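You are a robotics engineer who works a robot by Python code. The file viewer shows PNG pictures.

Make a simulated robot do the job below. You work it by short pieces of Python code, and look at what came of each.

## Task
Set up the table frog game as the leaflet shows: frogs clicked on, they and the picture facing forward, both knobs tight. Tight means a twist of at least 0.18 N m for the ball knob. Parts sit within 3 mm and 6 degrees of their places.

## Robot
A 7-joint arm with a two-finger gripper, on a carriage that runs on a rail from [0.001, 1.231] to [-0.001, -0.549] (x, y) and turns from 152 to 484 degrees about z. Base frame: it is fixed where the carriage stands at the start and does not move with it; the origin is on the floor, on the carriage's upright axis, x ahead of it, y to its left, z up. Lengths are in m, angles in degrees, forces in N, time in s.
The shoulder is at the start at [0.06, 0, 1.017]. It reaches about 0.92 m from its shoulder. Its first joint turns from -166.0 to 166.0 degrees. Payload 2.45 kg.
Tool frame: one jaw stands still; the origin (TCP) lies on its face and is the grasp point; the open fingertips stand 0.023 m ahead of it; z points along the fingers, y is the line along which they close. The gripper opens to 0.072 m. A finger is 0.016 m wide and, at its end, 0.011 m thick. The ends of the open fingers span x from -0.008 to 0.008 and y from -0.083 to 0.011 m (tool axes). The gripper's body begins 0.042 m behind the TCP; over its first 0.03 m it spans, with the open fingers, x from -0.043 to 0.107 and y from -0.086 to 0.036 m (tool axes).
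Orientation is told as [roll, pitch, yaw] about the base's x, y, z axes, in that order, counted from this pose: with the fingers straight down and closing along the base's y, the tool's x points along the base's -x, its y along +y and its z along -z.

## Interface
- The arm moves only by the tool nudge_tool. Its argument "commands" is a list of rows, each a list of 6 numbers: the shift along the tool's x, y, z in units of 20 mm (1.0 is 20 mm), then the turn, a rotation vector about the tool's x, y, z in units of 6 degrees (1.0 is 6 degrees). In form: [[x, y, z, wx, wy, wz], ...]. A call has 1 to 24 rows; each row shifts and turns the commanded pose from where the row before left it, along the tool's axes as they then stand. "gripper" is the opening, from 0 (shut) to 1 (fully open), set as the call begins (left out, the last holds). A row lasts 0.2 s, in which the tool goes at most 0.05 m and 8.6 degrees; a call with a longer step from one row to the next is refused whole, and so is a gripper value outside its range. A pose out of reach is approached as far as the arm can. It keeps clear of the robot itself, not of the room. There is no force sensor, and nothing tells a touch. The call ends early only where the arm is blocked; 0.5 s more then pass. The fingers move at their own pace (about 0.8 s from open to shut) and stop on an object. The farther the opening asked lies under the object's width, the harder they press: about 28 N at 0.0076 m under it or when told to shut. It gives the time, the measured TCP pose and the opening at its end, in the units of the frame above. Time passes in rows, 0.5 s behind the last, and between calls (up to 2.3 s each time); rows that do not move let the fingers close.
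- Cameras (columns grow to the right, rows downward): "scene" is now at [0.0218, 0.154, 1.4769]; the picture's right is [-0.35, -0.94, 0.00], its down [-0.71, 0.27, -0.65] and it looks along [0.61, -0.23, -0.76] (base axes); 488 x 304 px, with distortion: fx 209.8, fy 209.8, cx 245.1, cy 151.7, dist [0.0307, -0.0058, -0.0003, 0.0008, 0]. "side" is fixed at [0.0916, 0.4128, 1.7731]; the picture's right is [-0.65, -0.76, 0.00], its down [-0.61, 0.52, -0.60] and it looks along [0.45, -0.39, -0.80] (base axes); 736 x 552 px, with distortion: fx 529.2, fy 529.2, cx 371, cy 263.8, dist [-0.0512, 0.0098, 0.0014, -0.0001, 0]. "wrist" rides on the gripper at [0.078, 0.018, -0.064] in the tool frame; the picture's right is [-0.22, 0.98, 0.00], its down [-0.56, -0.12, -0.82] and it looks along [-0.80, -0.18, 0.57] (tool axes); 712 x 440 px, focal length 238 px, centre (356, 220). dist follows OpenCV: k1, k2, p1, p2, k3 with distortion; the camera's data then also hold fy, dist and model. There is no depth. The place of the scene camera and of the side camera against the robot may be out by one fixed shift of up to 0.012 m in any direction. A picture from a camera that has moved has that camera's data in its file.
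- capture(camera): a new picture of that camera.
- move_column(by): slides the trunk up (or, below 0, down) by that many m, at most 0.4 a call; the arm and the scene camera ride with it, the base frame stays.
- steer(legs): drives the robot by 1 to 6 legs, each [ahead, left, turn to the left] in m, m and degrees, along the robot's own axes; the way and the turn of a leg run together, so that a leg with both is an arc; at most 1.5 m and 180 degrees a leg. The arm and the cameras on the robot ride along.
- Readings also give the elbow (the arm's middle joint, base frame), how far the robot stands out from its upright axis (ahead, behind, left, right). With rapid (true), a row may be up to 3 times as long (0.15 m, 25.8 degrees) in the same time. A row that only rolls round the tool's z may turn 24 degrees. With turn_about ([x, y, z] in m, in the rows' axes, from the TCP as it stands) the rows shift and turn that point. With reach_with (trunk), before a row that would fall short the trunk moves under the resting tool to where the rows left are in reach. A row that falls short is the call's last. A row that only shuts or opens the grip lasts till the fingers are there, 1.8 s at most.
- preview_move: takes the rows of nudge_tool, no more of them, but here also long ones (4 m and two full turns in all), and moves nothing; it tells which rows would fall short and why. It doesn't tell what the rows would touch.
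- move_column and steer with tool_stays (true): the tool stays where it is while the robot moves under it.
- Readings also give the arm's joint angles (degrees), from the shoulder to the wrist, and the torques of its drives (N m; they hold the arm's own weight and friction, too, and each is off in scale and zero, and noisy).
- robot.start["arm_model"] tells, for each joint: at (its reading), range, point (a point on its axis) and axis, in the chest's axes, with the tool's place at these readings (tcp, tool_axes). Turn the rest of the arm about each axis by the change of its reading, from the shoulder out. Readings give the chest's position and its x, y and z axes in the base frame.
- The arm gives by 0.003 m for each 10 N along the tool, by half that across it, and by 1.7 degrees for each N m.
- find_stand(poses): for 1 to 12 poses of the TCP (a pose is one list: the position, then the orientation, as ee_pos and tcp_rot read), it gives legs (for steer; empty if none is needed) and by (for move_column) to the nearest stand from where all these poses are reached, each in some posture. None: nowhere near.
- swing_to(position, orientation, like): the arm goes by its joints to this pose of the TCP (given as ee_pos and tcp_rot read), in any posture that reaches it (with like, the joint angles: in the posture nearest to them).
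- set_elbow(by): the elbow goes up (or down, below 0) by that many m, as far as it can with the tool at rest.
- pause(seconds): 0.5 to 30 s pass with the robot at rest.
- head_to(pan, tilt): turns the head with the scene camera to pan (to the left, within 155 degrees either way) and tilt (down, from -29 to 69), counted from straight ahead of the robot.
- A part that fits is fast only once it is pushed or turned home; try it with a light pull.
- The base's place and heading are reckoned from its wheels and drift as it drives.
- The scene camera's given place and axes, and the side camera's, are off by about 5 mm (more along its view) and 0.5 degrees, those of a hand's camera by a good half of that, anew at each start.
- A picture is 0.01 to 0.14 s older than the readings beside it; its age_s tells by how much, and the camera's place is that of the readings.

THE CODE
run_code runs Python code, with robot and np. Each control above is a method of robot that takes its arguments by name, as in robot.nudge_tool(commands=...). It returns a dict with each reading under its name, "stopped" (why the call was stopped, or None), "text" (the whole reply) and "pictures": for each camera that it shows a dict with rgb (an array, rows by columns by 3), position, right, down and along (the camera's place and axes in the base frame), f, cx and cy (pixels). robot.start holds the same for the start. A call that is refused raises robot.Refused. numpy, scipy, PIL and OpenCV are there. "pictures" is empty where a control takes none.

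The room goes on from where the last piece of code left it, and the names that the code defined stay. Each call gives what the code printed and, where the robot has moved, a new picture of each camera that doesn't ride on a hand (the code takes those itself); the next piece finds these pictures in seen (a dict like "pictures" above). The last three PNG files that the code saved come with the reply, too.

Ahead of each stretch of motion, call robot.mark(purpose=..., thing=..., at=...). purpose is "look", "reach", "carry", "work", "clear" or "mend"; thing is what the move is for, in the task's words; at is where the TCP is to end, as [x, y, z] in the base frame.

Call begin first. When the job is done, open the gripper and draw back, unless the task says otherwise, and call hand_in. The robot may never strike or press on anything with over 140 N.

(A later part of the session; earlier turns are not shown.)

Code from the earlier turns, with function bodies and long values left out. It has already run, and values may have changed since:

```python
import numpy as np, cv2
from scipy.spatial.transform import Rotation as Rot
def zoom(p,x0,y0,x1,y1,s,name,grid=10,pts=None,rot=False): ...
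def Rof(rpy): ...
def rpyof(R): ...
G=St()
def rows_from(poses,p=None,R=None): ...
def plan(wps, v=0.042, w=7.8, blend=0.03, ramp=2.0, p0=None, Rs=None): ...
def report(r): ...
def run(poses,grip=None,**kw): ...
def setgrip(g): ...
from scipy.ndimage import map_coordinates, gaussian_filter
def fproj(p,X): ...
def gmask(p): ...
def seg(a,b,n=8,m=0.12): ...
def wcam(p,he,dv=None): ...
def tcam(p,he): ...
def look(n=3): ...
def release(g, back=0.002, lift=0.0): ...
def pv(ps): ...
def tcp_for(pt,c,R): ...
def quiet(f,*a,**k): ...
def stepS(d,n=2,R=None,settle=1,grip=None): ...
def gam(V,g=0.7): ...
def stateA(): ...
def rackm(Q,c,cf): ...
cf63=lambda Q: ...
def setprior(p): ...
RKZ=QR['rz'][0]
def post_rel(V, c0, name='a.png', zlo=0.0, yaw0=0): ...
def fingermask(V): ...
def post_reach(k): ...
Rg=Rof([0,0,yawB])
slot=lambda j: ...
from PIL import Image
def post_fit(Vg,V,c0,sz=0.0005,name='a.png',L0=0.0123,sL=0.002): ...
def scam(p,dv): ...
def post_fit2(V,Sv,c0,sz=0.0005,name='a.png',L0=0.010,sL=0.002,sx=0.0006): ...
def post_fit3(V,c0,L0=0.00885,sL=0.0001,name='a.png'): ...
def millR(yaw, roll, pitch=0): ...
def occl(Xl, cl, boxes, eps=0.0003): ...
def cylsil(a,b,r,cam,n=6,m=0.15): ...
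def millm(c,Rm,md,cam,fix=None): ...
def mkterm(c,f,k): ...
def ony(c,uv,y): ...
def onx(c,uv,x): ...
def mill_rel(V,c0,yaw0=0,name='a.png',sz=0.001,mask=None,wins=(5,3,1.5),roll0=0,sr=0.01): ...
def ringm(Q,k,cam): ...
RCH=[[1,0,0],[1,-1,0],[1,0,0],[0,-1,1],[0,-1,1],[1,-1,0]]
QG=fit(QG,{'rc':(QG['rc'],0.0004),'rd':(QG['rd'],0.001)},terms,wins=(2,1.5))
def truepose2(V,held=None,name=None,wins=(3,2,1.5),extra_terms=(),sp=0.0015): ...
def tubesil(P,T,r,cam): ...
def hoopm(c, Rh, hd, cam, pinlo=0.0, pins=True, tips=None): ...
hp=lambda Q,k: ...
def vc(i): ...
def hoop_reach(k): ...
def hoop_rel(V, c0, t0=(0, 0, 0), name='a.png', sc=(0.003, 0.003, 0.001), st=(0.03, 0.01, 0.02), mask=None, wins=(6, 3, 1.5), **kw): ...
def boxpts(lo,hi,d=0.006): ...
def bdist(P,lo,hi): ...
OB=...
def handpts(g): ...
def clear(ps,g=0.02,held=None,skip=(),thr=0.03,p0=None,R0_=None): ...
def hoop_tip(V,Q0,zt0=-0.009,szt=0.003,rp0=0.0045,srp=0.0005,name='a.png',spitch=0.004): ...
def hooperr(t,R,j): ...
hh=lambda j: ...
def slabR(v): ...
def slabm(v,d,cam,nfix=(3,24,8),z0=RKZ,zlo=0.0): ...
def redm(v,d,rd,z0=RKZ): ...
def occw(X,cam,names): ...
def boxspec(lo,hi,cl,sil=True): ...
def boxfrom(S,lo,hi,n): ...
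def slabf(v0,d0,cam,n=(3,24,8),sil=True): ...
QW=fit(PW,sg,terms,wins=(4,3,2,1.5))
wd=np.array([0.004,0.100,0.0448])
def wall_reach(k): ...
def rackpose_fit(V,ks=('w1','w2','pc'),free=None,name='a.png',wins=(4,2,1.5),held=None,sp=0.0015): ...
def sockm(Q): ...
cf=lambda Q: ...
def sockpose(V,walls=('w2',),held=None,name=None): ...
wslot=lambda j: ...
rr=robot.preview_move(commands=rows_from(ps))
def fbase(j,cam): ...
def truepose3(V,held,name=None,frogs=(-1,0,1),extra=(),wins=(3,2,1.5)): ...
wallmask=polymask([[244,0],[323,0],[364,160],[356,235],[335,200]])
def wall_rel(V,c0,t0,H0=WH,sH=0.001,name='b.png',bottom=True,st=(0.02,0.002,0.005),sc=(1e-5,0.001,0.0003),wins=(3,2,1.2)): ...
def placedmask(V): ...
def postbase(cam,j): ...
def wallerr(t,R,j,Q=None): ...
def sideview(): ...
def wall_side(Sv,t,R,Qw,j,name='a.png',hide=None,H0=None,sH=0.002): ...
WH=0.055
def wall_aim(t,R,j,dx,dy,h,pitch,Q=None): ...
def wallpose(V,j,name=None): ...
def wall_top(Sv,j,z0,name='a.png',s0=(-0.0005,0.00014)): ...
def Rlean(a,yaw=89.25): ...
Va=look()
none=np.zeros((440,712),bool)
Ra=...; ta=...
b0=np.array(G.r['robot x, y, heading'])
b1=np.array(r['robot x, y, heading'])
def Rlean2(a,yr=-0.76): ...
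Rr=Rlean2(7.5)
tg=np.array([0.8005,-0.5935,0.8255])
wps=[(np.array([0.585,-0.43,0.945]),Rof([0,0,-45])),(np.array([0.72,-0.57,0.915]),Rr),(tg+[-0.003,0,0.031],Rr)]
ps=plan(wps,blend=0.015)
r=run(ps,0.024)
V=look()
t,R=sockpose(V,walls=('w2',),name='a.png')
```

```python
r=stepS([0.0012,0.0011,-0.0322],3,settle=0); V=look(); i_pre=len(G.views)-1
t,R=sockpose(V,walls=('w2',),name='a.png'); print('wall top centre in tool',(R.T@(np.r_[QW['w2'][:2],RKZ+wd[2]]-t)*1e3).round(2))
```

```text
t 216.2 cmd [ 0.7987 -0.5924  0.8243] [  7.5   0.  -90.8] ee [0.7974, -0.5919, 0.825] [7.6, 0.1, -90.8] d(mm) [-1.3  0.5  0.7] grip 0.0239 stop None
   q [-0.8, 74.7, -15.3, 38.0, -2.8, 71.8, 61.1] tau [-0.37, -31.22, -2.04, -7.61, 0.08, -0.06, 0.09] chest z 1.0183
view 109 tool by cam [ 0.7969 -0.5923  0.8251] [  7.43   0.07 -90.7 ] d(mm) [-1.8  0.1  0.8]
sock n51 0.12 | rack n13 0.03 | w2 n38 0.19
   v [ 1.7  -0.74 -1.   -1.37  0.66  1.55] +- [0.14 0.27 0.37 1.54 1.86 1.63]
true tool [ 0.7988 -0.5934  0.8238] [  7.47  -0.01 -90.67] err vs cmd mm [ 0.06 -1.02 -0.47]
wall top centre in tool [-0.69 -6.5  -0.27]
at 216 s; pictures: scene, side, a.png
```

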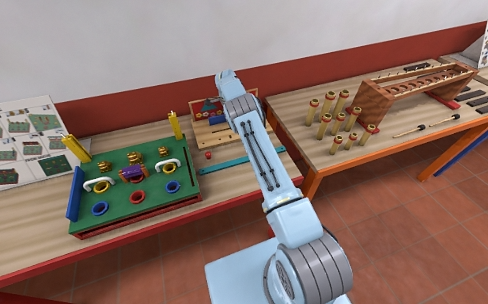

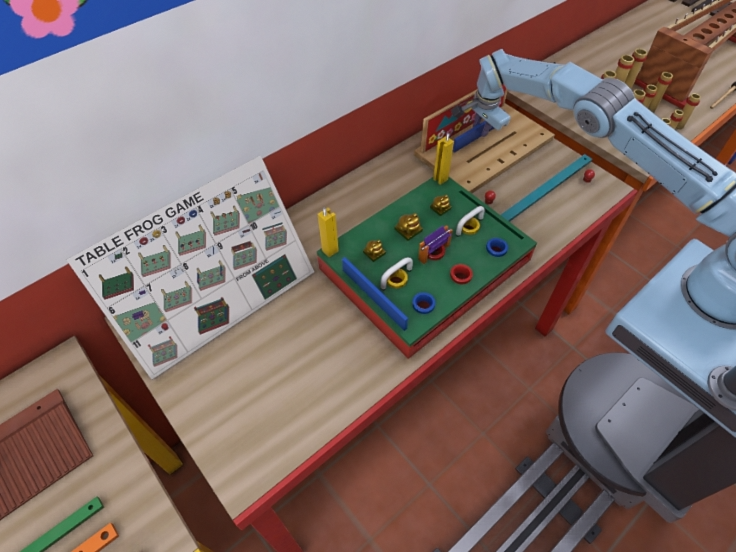

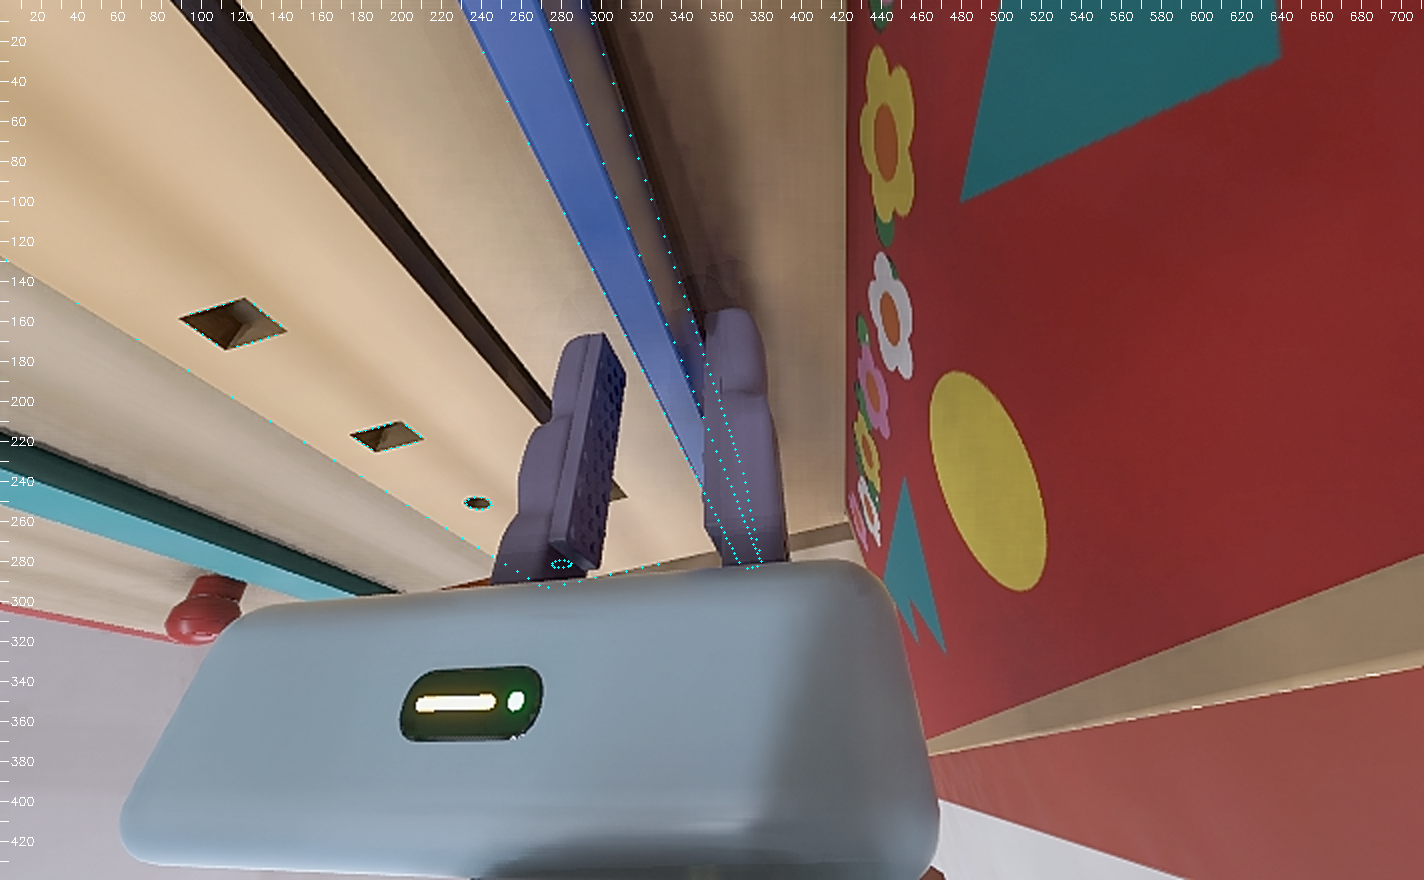

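```python
stepS([-0.0089,0,0.0008],2,settle=0); setgrip(0.0); V=look(); i_g=len(G.views)-1
t,R=sockpose(V,walls=(),name='a.png'); print('wall top centre in tool (upright)',(R.T@(np.r_[QW['w2'][:2],RKZ+wd[2]]-t)*1e3).round(2))
Rw=R.T@Rot.from_euler('z',QW['w2'][2]).as_matrix()@Rot.from_euler('y',-7.5,degrees=True).as_matrix(); bot=R.T@(np.r_[QW['w2'][:2]+[0.0006,0],RKZ-0.010+0.0005]-t)
Rwt=Rw@np.array([[0,1.,0],[1,0,0],[0,0,-1]]); tw=Rot.from_matrix(Rwt).as_rotvec(); cw=bot-Rwt@[0,0,WH]; print(bot*1e3,cw*1e3,tw*1e3)
Qa=wall_rel(V,cw,tw,bottom=False,sc=(1e-5,0.001,0.0005))
```

```text
t 217.0 cmd [ 0.7898 -0.5924  0.8251] [  7.5   0.  -90.8] ee [0.79, -0.593, 0.8252] [7.6, 0.1, -90.8] d(mm) [ 0.2 -0.6  0.1] grip 0.0239 stop None
   q [-1.2, 72.3, -14.9, 43.6, -1.7, 68.1, 61.4] tau [-1.0, -31.1, -2.09, -7.85, 0.14, -0.07, 0.13] chest z 1.0183
t 217.7 cmd [ 0.7898 -0.5924  0.8251] [  7.5   0.  -90.8] ee [0.7898, -0.5928, 0.8252] [7.6, 0.1, -90.8] d(mm) [ 0.  -0.4  0.1] grip 0.0082 stop None
   q [-1.2, 72.3, -14.9, 43.7, -1.7, 68.1, 61.4] tau [-0.53, -30.91, -2.58, -8.38, -0.03, 0.01, 0.11] chest z 1.0183
view 110 tool by cam [ 0.7887 -0.5931  0.826 ] [  7.49  -0.06 -90.74] d(mm) [-1.1 -0.7  0.9]
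sock n60 0.08 | rack n18 0.07
   v [ 1.59 -0.19  0.05  1.72 -1.11  0.83] +- [0.22 0.22 0.3  1.53 2.11 1.7 ]
true tool [ 0.7904 -0.5934  0.8255] [  7.6    0.11 -90.72] err vs cmd mm [ 0.65 -1.05  0.39]
wall top centre in tool (upright) [-0.57  1.52  2.46]
[-0.67456757 -5.06717304 56.36085303] [-0.5611242  -4.97148046  1.36105328] [ 1.73945062 -2.06296049  0.4039339 ]
 n39 0.15
   c [-0.56 -4.02  1.56] +- [0.01 0.17 0.48]
   t [-2.91 -1.99  4.26] +- [19.43  1.98  1.71]
   H [54.5] +- [1.]
   h [3.91] +- [0.04]
at 218 s; pictures: scene, side, a.png, b.png
```

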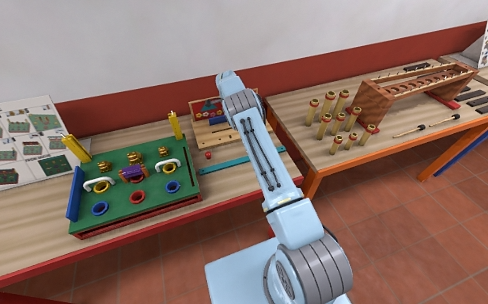

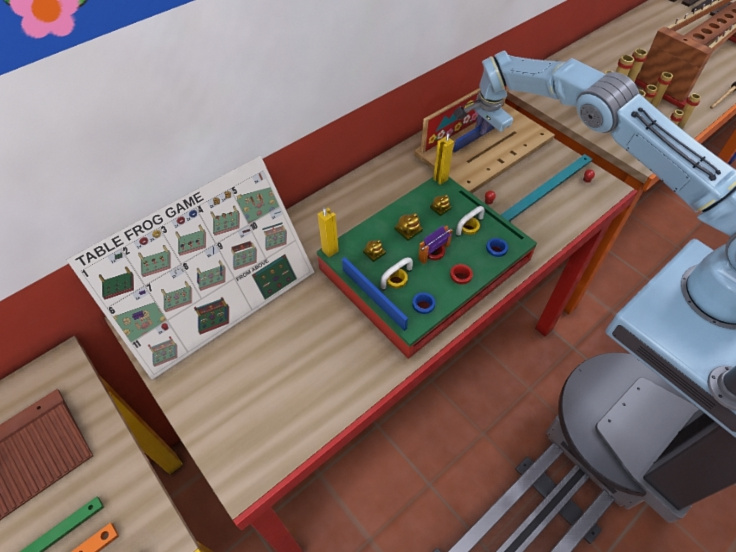

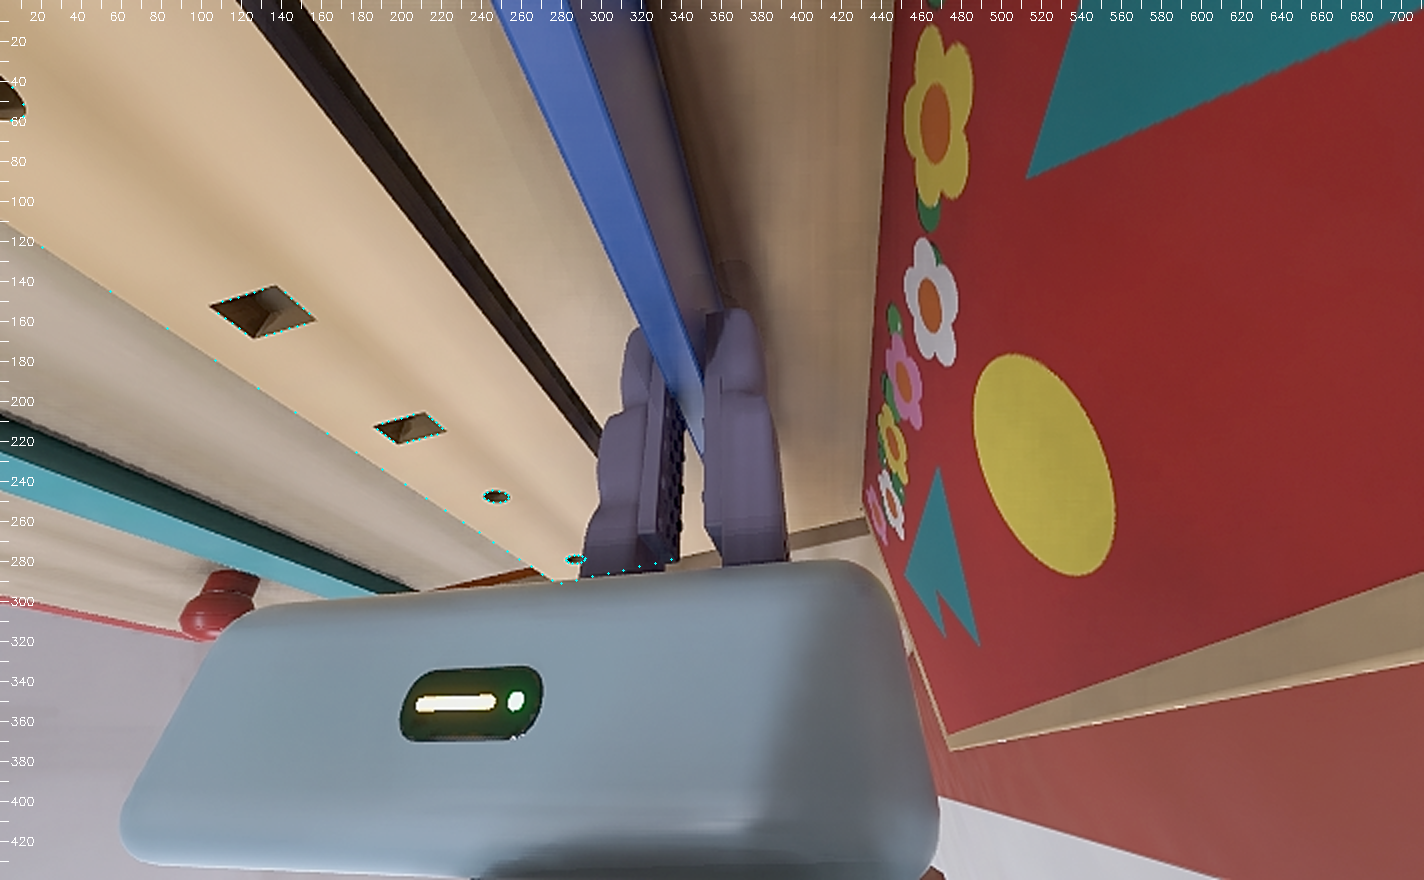

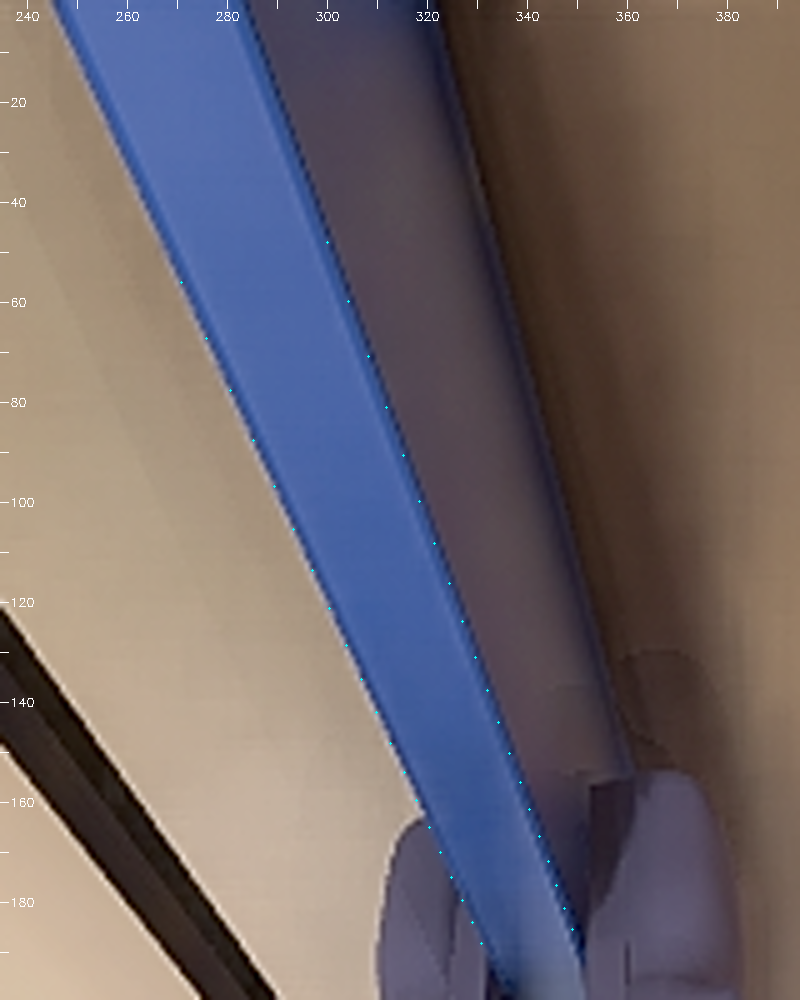

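```python
del OB['wall2']; cw=Qa['c'].copy(); tw=np.array([0,-0.002,0.001]); cbw=cw+[0,0,WH]; wallbox=boxpts(cw+[-0.1,-0.004,0],cw+[0.1,0.004,WH])
tg=tcp_for(wslot(-1)+[0,0,0.014],cbw,Rg)+[-0.0003,0,0]; up=-G.R[:,2]
p0=G.p+up*0.014
wps=[(G.p+up*0.045,G.R),(np.array([0.66,-0.55,0.92]),Rof([0,0,-62])),(np.array([0.55,-0.43,0.935]),Rof([0,0,-12])),(np.r_[tg[:2],0.93],Rg),(tg,Rg)]
ps=[(G.p+up*0.004,G.R),(p0,G.R)]+plan(wps,blend=0.025,p0=p0,v=0.04); print(len(ps),tg); o=clear(ps,0.008,wallbox)
assert len(ps)<=24 and all(d>0.017 for (a,b),(d,i) in o.items() if b not in('rack','board') and (a,b)!=('fingers','hoopR'))
rr=robot.preview_move(commands=rows_from(ps)); print(rr['text']); assert 'every row is in reach' in rr['text']
robot.mark(purpose='carry',thing='blue side wall',at=list(map(float,tg+[0,0,-0.028])))
r=run(ps); V=look()
Image.fromarray(gam(V)).resize((1424,880),Image.LANCZOS).save('b.png')
```

```text
18 [ 0.54331239 -0.35029911  0.90076818]
clear: held-rack 0mm@0, fingers-hoopR 8mm@17, body-pic 13mm@0, held-board 14mm@17, held-hoopR 20mm@16, fingers-rack 22mm@0
Traceback (most recent call last):
  File "code153", line 6, in <module>
    assert len(ps)<=24 and all(d>0.017 for (a,b),(d,i) in o.items() if b not in('rack','board') and (a,b)!=('fingers','hoopR'))
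           ^^^^^^^^^^^^^^^^^^^^^^^^^^^^^^^^^^^^^^^^^^^^^^^^^^^^^^^^^^^^^^^^^^^^^^^^^^^^^^^^^^^^^^^^^^^^^^^^^^^^^^^^^^^^^^^^^^^^
AssertionError
at 218 s; pictures: none, as the robot has not moved
```

```python
rr=robot.preview_move(commands=rows_from(ps)); print(rr['text']); assert 'every row is in reach' in rr['text']
robot.mark(purpose='carry',thing='blue side wall',at=list(map(float,tg+[0,0,-0.028])))
r=run(ps); V=look()
Qb=wall_rel(V,cw,Qa['t'],bottom=False,name=None); Qw=wall_rel(V,cw,tw,H0=WH,sH=0.0001,name=None)
def wallpose(V,j,name=None):
    c=wcam(V,G.he); m0=gmask(V)|wallmask
    ex=[(postbase(c,j),dict(mask=m0,chan=[1,-1,0],name='post',w=0.6))]+[(ringm(QG,k,c),dict(mask=m0|placedmask(V),chan=RCH[k],name='r%d'%k,w=0.8)) for k in((0,1) if j==1 else (2,1))]
    return truepose3(V,wallmask,name,extra=ex)
t,R=wallpose(V,-1,'a.png'); e=wallerr(t,R,-1)
Sv=sideview(); uv=fproj(Sv,wslot(-1))[0]
Rr=R@Rot.from_rotvec(Qw['t']).as_matrix(); o=t+R@Qw['c']
S=boxspec([-.1,-.004,0],[.1,.004,WH],Rr.T@(Sv['position']-o)); X,T=boxfrom(S,[-.1,-.004,0],[.1,.004,WH],(30,2,10))
zoom(gam(Sv),uv[0]-50,uv[1]-60,uv[0]+50,uv[1]+35,11,'b.png',pts=fproj(Sv,X@Rr.T+o))
```

```text
every row is in reach
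t 221.8 cmd [ 0.5433 -0.3503  0.9008] [ 0.   0.  -0.1] ee [0.5442, -0.3494, 0.9014] [0.1, 0.1, -0.4] d(mm) [0.9 0.9 0.6] grip 0.0082 stop None
   q [-17.0, 39.5, 7.3, 100.9, -19.2, 46.7, 16.2] tau [-0.72, -23.31, -0.07, -6.14, -0.03, 0.08, 0.06] chest z 1.0178
view 111 tool by cam [ 0.5436 -0.3476  0.9014] [ 0.04  0.12 -0.24] d(mm) [0.3 2.7 0.7]
 n35 0.12
   c [-0.56 -3.74  1.58] +- [0.01 0.12 0.29]
   t [-4.02 -1.86 -0.09] +- [19.38  1.98  1.55]
   H [54.5] +- [1.]
   h [3.98] +- [0.04]
 n55 0.08
   c [-0.56 -3.75  1.59] +- [0.01 0.11 0.29]
   t [ 2.45 -1.87  0.31] +- [1.22 1.96 1.24]
   H [55.] +- [0.1]
   h [3.97] +- [0.03]
holes n10 0.15 | outl n8 0.16 | slots n9 0.08 | frog-1 n16 0.15 | frog0 n17 0.12 | frog1 n0 0.00 | post n14 0.25 | r2 n24 0.35 | r1 n3 0.06
   v [ 0.77  0.26  0.44 -1.94  2.73 -2.62] +- [0.2  0.14 0.24 1.49 1.3  1.13]
true tool [ 0.5439 -0.3493  0.9017] [-0.06  0.24 -0.42] err vs cmd mm [0.62 1.03 0.89]
near/far corner err mm [[0.16, 1.72, 15.1], [0.15, 0.5, 14.62]]
at 222 s; pictures: scene, side, a.png, b.png
```

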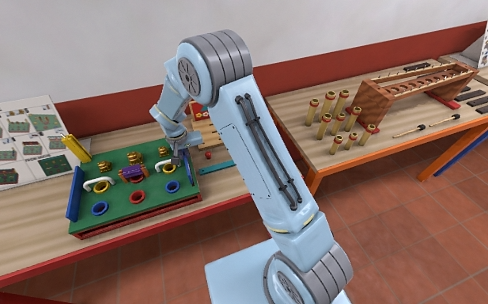

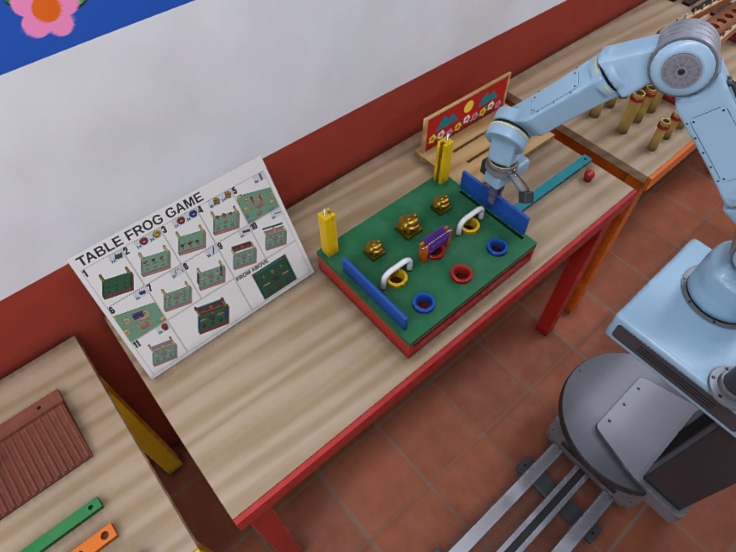

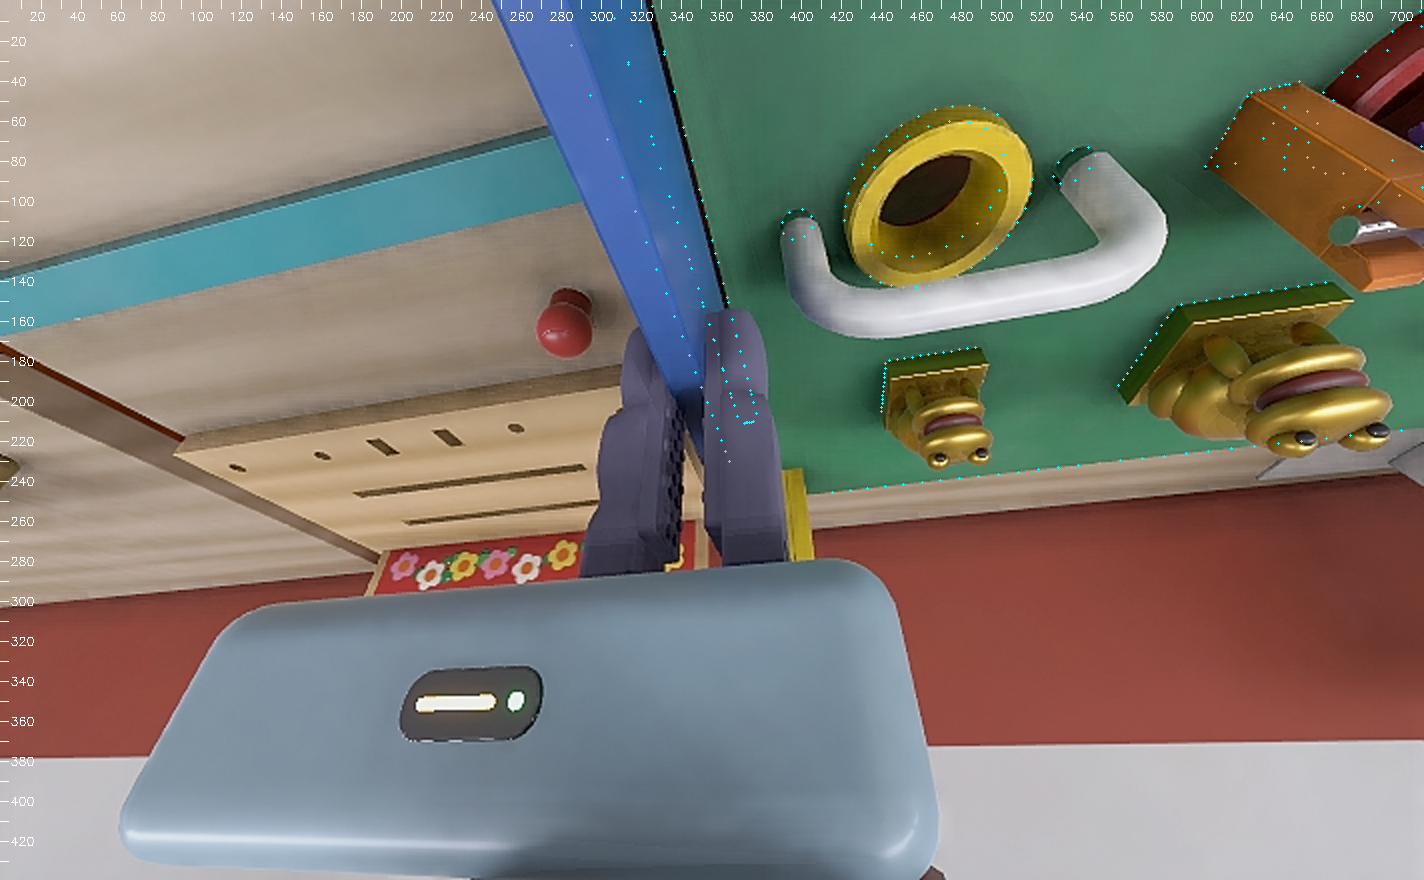

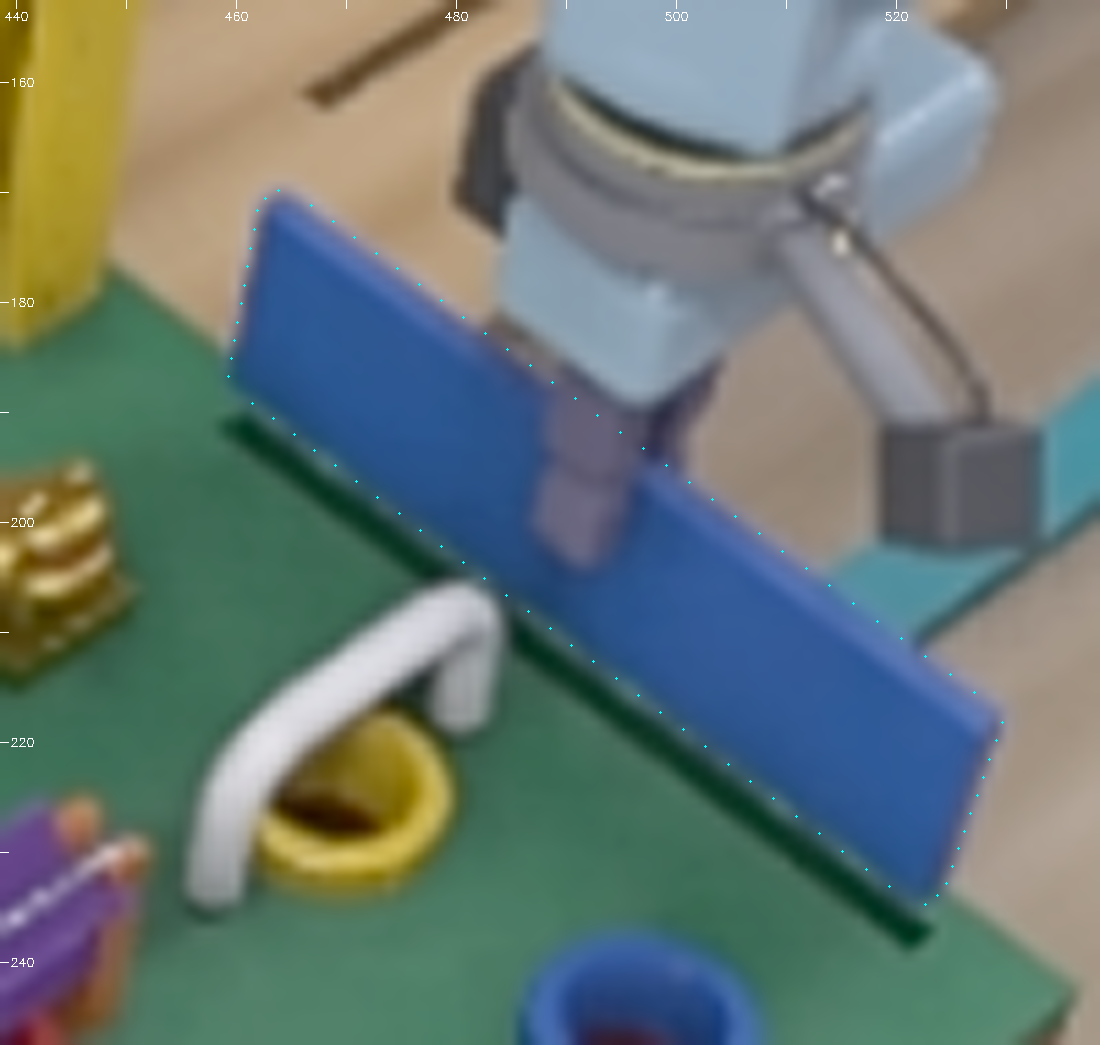

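```python
Qs=wall_side(Sv,t,R,Qw,-1,name=None,sH=0.0003)
Rn=Rof([0,-0.8,rpyof(G.R)[2]+0.27]); Rr=Rot.from_rotvec(Qw['t']).as_matrix(); cb=Qw['c']+Rr@[0,0,WH]; dR=Rn@G.R.T
pn=G.p+(wslot(-1)+[0.0008,0.0003,0.0024]-dR@R@cb-t); print((pn-G.p)*1e3,rpyof(Rn))
r=stepS(pn-G.p,3,Rn,settle=0); V=look()
t,R=wallpose(V,-1); e=wallerr(t,R,-1)
zoom(gam(V),300,0,400,170,6,'b.png')
```

```text
wall n56 0.05 | outl n2 0.13 | rings n37 0.21
   s [-0.37  0.24] +- [0.29 0.23]
   d [-0.08 -0.06  0.18] +- [0.35 0.18 0.3 ]
   H [54.9] +- [0.25]
   e [-0.29] +- [0.07]
[ -0.16350061  -0.81291535 -12.47452315] [ 0.         -0.8         0.17644669]
t 222.7 cmd [ 0.5431 -0.3511  0.8883] [ 0.  -0.8  0.2] ee [0.5442, -0.3486, 0.8882] [0.2, -1.1, -0.3] d(mm) [ 1.1  2.5 -0.1] grip 0.0082 stop None
   q [-17.4, 40.3, 6.8, 102.2, -18.8, 43.0, 17.8] tau [-0.66, -22.42, -0.05, -6.3, -0.03, -0.05, 0.11] chest z 1.0178
view 112 tool by cam [ 0.5428 -0.35    0.8896] [ 0.23 -0.92 -0.24] d(mm) [-0.3  1.1  1.3]
holes n5 0.15 | outl n7 0.17 | slots n2 0.90 | frog-1 n15 0.58 | frog0 n17 0.18 | frog1 n0 0.00 | post n14 0.29 | r2 n25 0.16 | r1 n1 0.16
   v [ 0.69  0.42  0.53 -3.64  1.56 -4.52] +- [0.23 0.16 0.31 1.52 1.47 1.25]
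true tool [ 0.5435 -0.3499  0.8893] [-0.04 -0.88 -0.44] err vs cmd mm [0.39 1.2  0.96]
near/far corner err mm [[0.89, 1.11, 0.75], [0.86, -0.15, 4.2]]
at 223 s; pictures: scene, side, b.png
```

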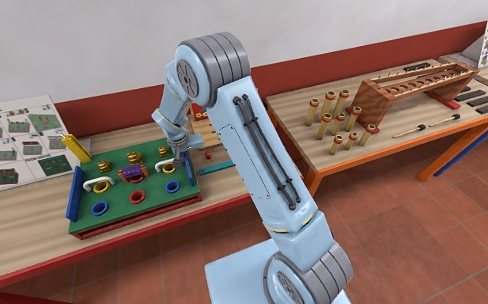

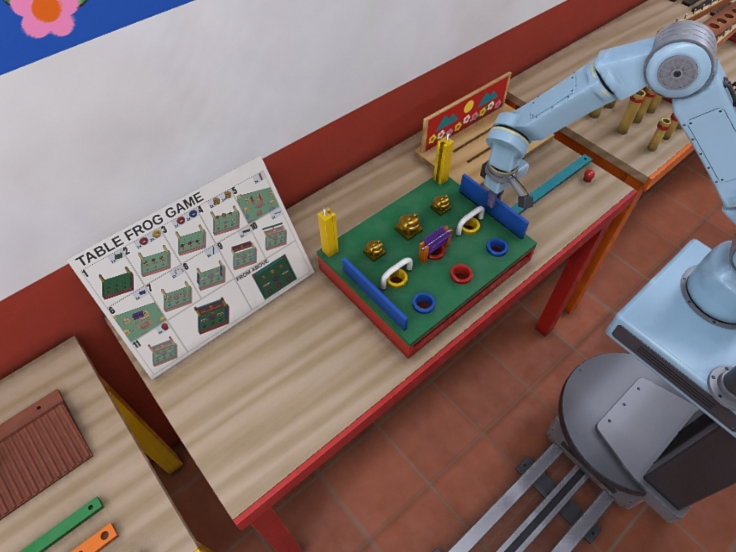

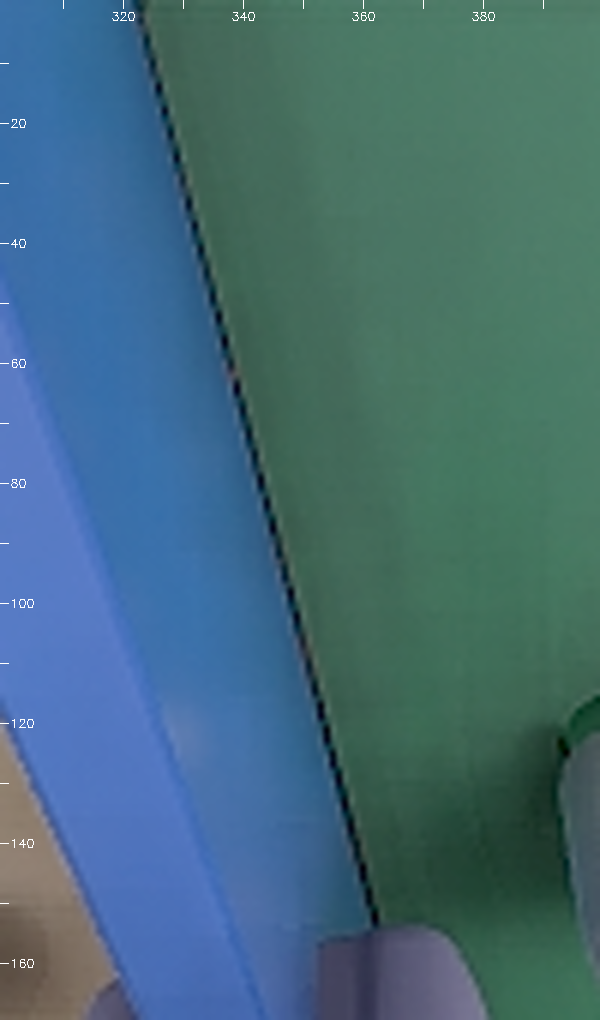

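```python
r=stepS([0,-0.0002,-0.0002],1,Rof([0,-0.8,rpyof(G.R)[2]+0.12]),settle=0); V=look()
t,R=wallpose(V,-1); e=wallerr(t,R,-1)
def gapw(V,Q=None):
    Q=Q or Qw; cam=tcam(V,G.he); Rr=Rot.from_rotvec(Q['t']).as_matrix(); im=(V['rgb'][...,1]/255.)**2.2; out=[]
    for xs in((0.052,0.035),(0.03,0.008),(0.005,-0.02)):
        uv=fproj(cam,seg([xs[0],Q['h'][0],WH],[xs[1],Q['h'][0],WH],30,0)[0]@Rr.T+Q['c']); s=np.arange(-4,8.01,0.25)
        pr=np.mean([map_coordinates(im,[np.full(len(s),v),u+s],order=1) for u,v in uv],0); ref=np.interp(s,[-0.5,0.5],[pr[:4].mean(),pr[-6:].mean()])
        out.append(float(((ref-pr)/ref).sum()*0.25))
    return np.round(out,2)
for i in(100,101,102,111,112,len(G.views)-1): print(i,gapw(G.views[i]))
zoom(gam(V),300,0,400,170,6,'b.png')
```

```text
t 223.2 cmd [ 0.5431 -0.3513  0.8881] [-0.  -0.8  0.3] ee [0.5443, -0.3519, 0.8882] [0.2, -1.0, 0.2] d(mm) [ 1.2 -0.6  0.1] grip 0.0082 stop None
   q [-17.2, 40.3, 7.0, 102.3, -18.9, 42.9, 17.4] tau [-0.53, -23.45, 0.41, -5.92, -0.05, -0.06, 0.06] chest z 1.0178
view 113 tool by cam [ 0.5427 -0.3498  0.8881] [ 0.11 -0.92  0.29] d(mm) [-0.4  1.5  0. ]
holes n11 0.16 | outl n7 0.38 | slots n8 0.18 | frog-1 n14 0.26 | frog0 n18 0.22 | frog1 n0 0.00 | post n14 0.14 | r2 n30 0.16 | r1 n1 0.04
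   v [ 0.79  0.56  0.65 -3.07  1.39 -2.23] +- [0.19 0.11 0.22 1.44 1.34 1.09]
true tool [ 0.5436 -0.3509  0.8888] [-0.05 -0.85  0.13] err vs cmd mm [0.48 0.41 0.71]
near/far corner err mm [[0.99, -0.88, 0.36], [0.96, -0.16, 3.69]]
100 [4.31 3.87 3.14]
101 [3.63 3.3  2.7 ]
102 [1.57 1.69 1.6 ]
111 [3.38 3.23 2.84]
112 [1.9  2.04 1.61]
113 [4.03 3.6  2.68]
at 223 s; pictures: scene, side, b.png
```

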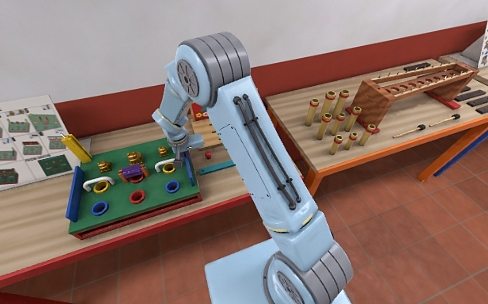

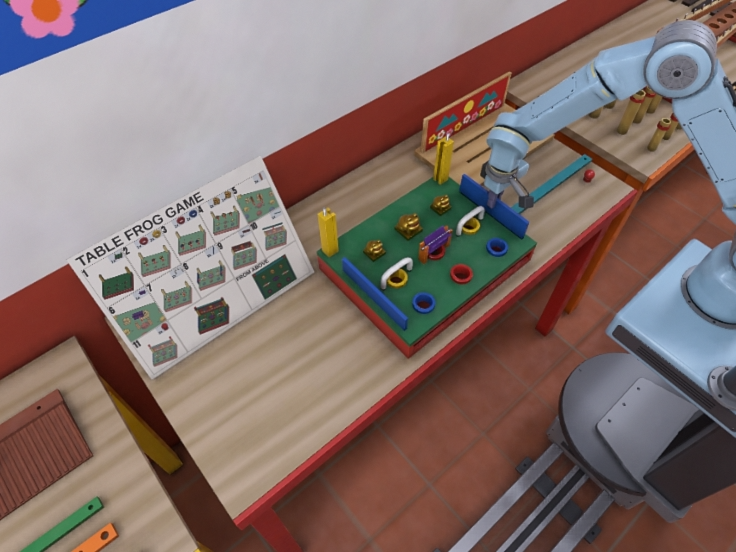

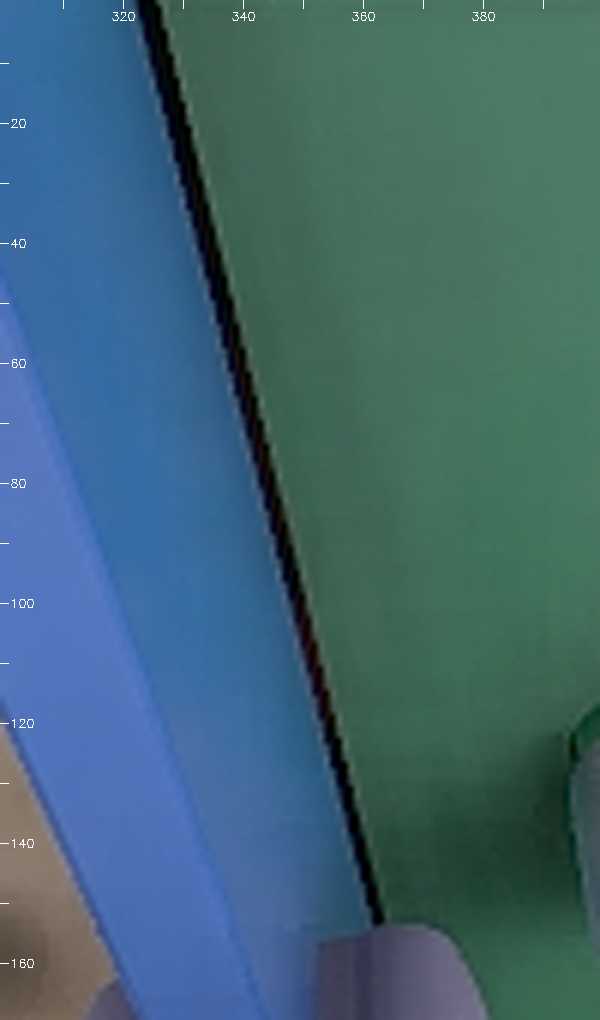

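```python
robot.mark(purpose='work',thing='blue side wall',at=list(map(float,G.p+[-0.001,0,-0.016])))
p=G.p.copy(); r=run([(p+[0,0.00015,-0.0008],G.R),(p+[-0.0003,0.0003,-0.0017],G.R),(p+[-0.0009,0.0003,-0.0030],G.R)]); V=look()
t,R=wallpose(V,-1); e=wallerr(t,R,-1); print(gapw(V))
Sv=sideview(); _=wall_top(Sv,-1,0.054,s0=(-0.0004,0.0002))
zoom(gam(V),300,0,400,170,6,'b.png')
```

```text
t 224.3 cmd [ 0.5422 -0.351   0.8851] [-0.  -0.8  0.3] ee [0.5429, -0.3495, 0.8862] [0.2, -1.0, 0.1] d(mm) [0.7 1.5 1.1] grip 0.0082 stop None
   q [-17.3, 40.6, 6.9, 102.5, -18.8, 42.4, 17.7] tau [-0.56, -22.62, -0.01, -5.77, 0.01, -0.08, 0.09] chest z 1.0178
view 114 tool by cam [ 0.5431 -0.3492  0.8859] [ 0.12 -1.01  0.23] d(mm) [0.8 1.8 0.8]
holes n7 0.14 | outl n7 0.29 | slots n0 0.00 | frog-1 n12 0.34 | frog0 n17 0.20 | frog1 n0 0.00 | post n14 0.21 | r2 n28 0.12 | r1 n1 0.25
   v [ 0.58  0.19 -0.39 -2.03  1.49 -2.63] +- [0.2  0.14 0.3  1.53 1.46 1.17]
true tool [ 0.5428 -0.3502  0.8854] [ 0.01 -0.88  0.04] err vs cmd mm [0.54 0.85 0.26]
near/far corner err mm [[0.17, 0.09, -3.14], [0.14, 0.49, 0.3]]
[2.44 2.29 1.67]
 n32 0.03
   z [53.27 55.38] +- [0.19 0.21]
   x [-0.65] +- [0.13]
at 224 s; pictures: scene, side, a.png, b.png
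```

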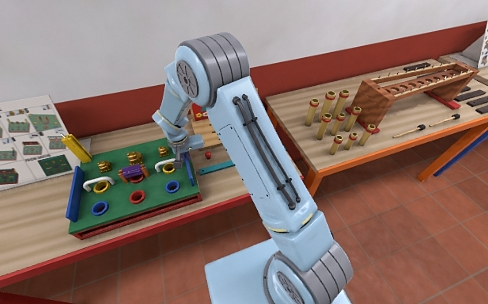

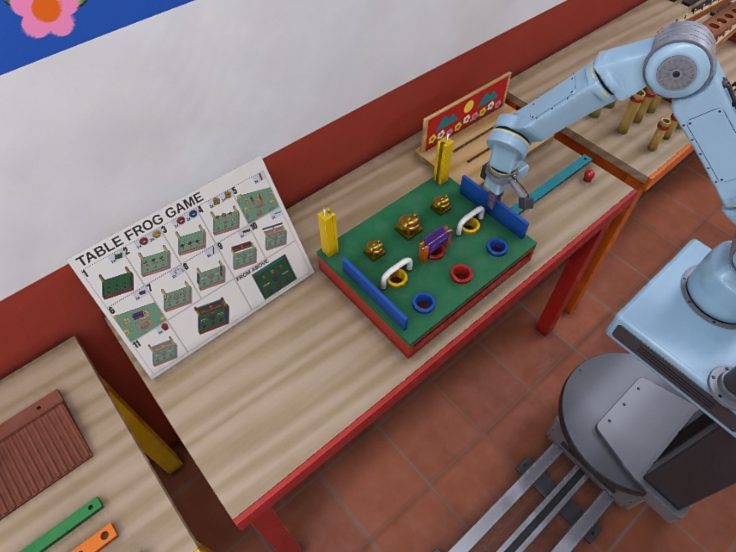

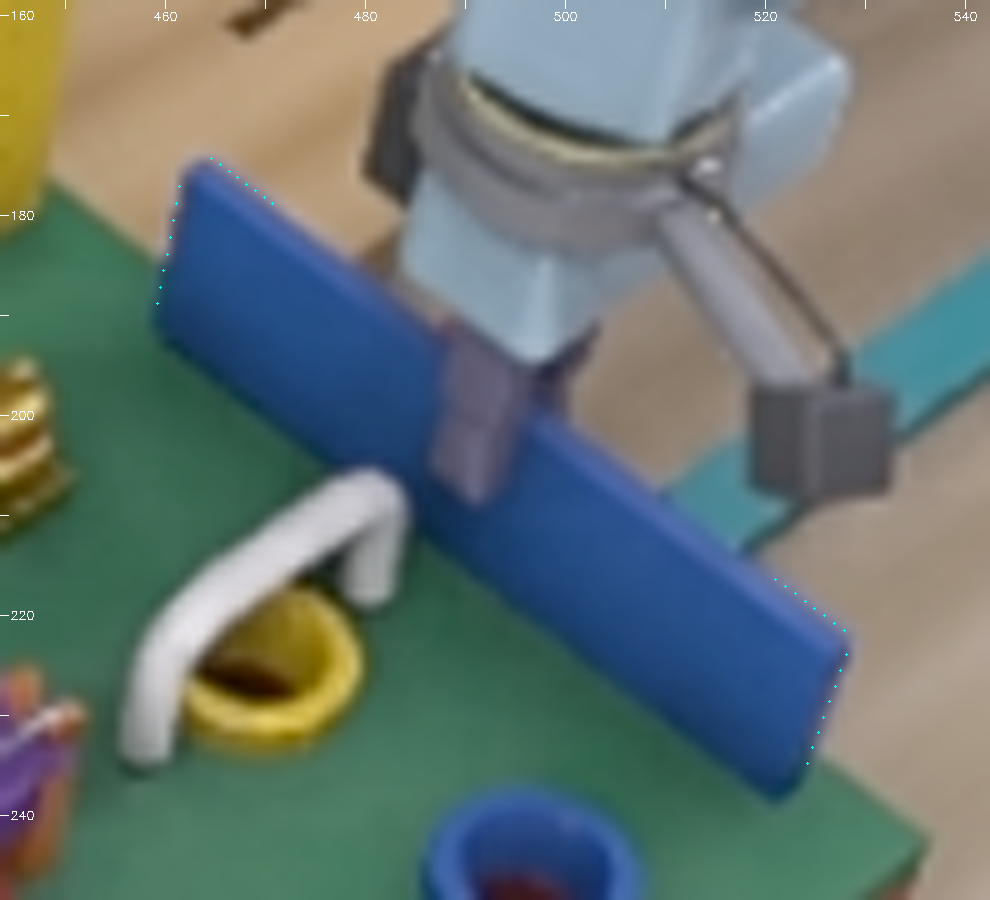

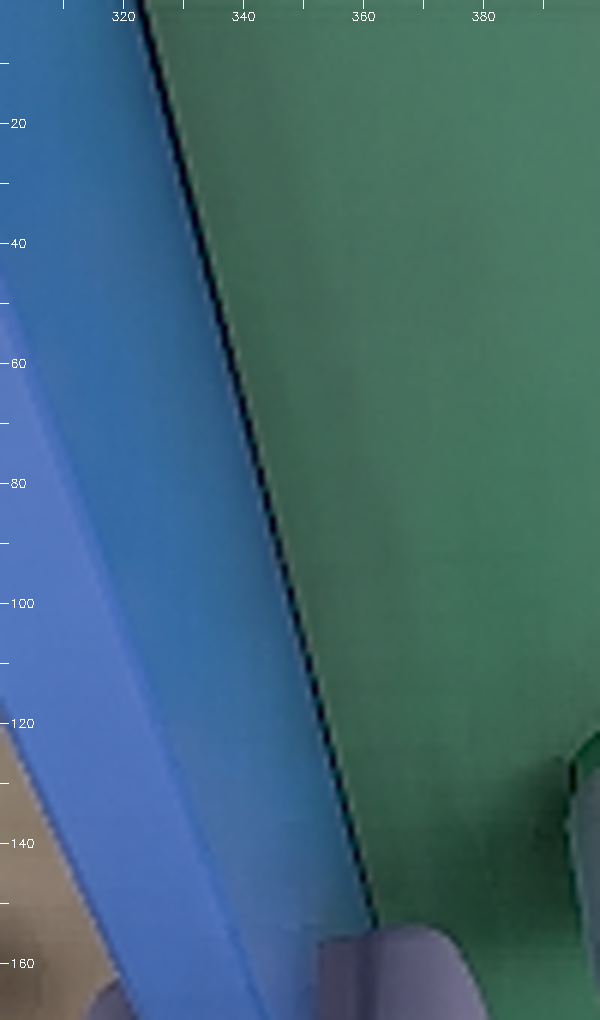

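```python
for i in(111,112,113,114): Qc=quiet(wall_rel,G.views[i],Qw['c'],Qw['t'],bottom=False,name=None,st=(0.002,0.03,0.0003),sc=(1e-5,0.00005,0.002)); print(i,(Qc['c']*1e3).round(2),(Qc['t']*1e3).round(1))
```

```text
111 [-0.56 -3.76  1.69] [2.4 0.5 0.3]
112 [-0.56 -3.75  1.61] [ 2.4 -1.7  0.3]
113 [-0.56 -3.76  1.61] [ 2.4 -0.9  0.3]
114 [-0.56 -3.76  1.04] [ 2.4 -4.5  0.3]
at 224 s; pictures: none, as the robot has not moved
```

```python
p=G.p.copy(); yw=rpyof(G.R)[2]; r=run([(p+[0.0,-0.0001,-0.0015],Rof([0,-0.6,yw])),(p+[0.0002,-0.0001,-0.004],Rof([0,-0.3,yw]))]); V=look()
t,R=wallpose(V,-1); e=wallerr(t,R,-1)
Qc=quiet(wall_rel,V,Qw['c'],Qw['t'],bottom=False,name=None,st=(0.002,0.03,0.0003),sc=(1e-5,0.00005,0.002)); print((Qc['c']*1e3).round(2),(Qc['t']*1e3).round(1))
Sv=sideview(); Qt=wall_top(Sv,-1,0.050,s0=(-0.0004,0.0002))
if Qt['z'].max()<0.0535:
    r=stepS([0.0003,0,-0.0157-e[:,2].mean()],3,Rof([0,0.0,yw-0.1]),settle=0); V=look()
    t,R=wallpose(V,-1); e=wallerr(t,R,-1)
    Sv=sideview(); Qt=wall_top(Sv,-1,0.0415,s0=(-0.0004,0.0002))
```

```text
t 225.1 cmd [ 0.5424 -0.3511  0.8811] [ 0.  -0.3  0.3] ee [0.5432, -0.3505, 0.8815] [-0.1, -0.3, 0.1] d(mm) [0.8 0.6 0.4] grip 0.0082 stop None
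   q [-17.4, 41.2, 6.8, 102.0, -19.0, 43.0, 17.5] tau [-0.48, -22.51, 0.13, -5.9, 0.05, 0.1, 0.09] chest z 1.0178
view 115 tool by cam [ 0.5429 -0.3501  0.8814] [-0.16 -0.29  0.24] d(mm) [0.4 1.1 0.3]
holes n7 0.24 | outl n7 0.24 | slots n0 0.00 | frog-1 n8 0.20 | frog0 n18 0.18 | frog1 n0 0.00 | post n14 0.26 | r2 n30 0.15 | r1 n0 0.00
   v [ 1.08  0.88 -0.15 -3.01  1.11 -2.26] +- [0.19 0.14 0.29 1.51 1.45 1.16]
true tool [ 0.5434 -0.3501  0.8812] [-0.28 -0.23  0.07] err vs cmd mm [0.94 0.97 0.08]
near/far corner err mm [[0.12, -0.22, -6.19], [0.12, 0.27, -5.0]]
[-0.56 -3.76  1.47] [ 2.4 -4.3  0.3]
 n32 0.02
   z [49.93 49.95] +- [0.19 0.21]
   x [-0.65] +- [0.12]
t 226.2 cmd [ 0.5427 -0.3511  0.871 ] [0.  0.  0.2] ee [0.5447, -0.3507, 0.8738] [-0.1, -0.2, 0.1] d(mm) [2.  0.4 2.8] grip 0.0082 stop None
   q [-17.4, 42.1, 6.7, 101.9, -18.8, 42.1, 17.8] tau [-0.79, -21.96, -0.32, -5.26, -0.01, -0.06, 0.13] chest z 1.0179
view 116 tool by cam [ 0.5431 -0.3502  0.8728] [-0.18 -0.22  0.19] d(mm) [0.4 0.9 1.8]
holes n7 0.19 | outl n7 0.19 | slots n0 0.00 | frog-1 n7 0.37 | frog0 n11 0.30 | frog1 n0 0.00 | post n14 0.09 | r2 n26 0.11 | r1 n0 0.00
   v [ 0.54  0.87  0.43 -2.14  1.31 -1.77] +- [0.21 0.15 0.29 1.51 1.43 1.31]
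true tool [ 0.5435 -0.3503  0.873 ] [-0.23 -0.09  0.05] err vs cmd mm [0.79 0.82 2.03]
near/far corner err mm [[0.13, -0.31, -14.1], [0.13, 0.14, -13.41]]
 n32 0.04
   z [42.17 41.45] +- [0.21 0.22]
   x [-0.7] +- [0.11]
at 226 s; pictures: scene, side, a.png
```

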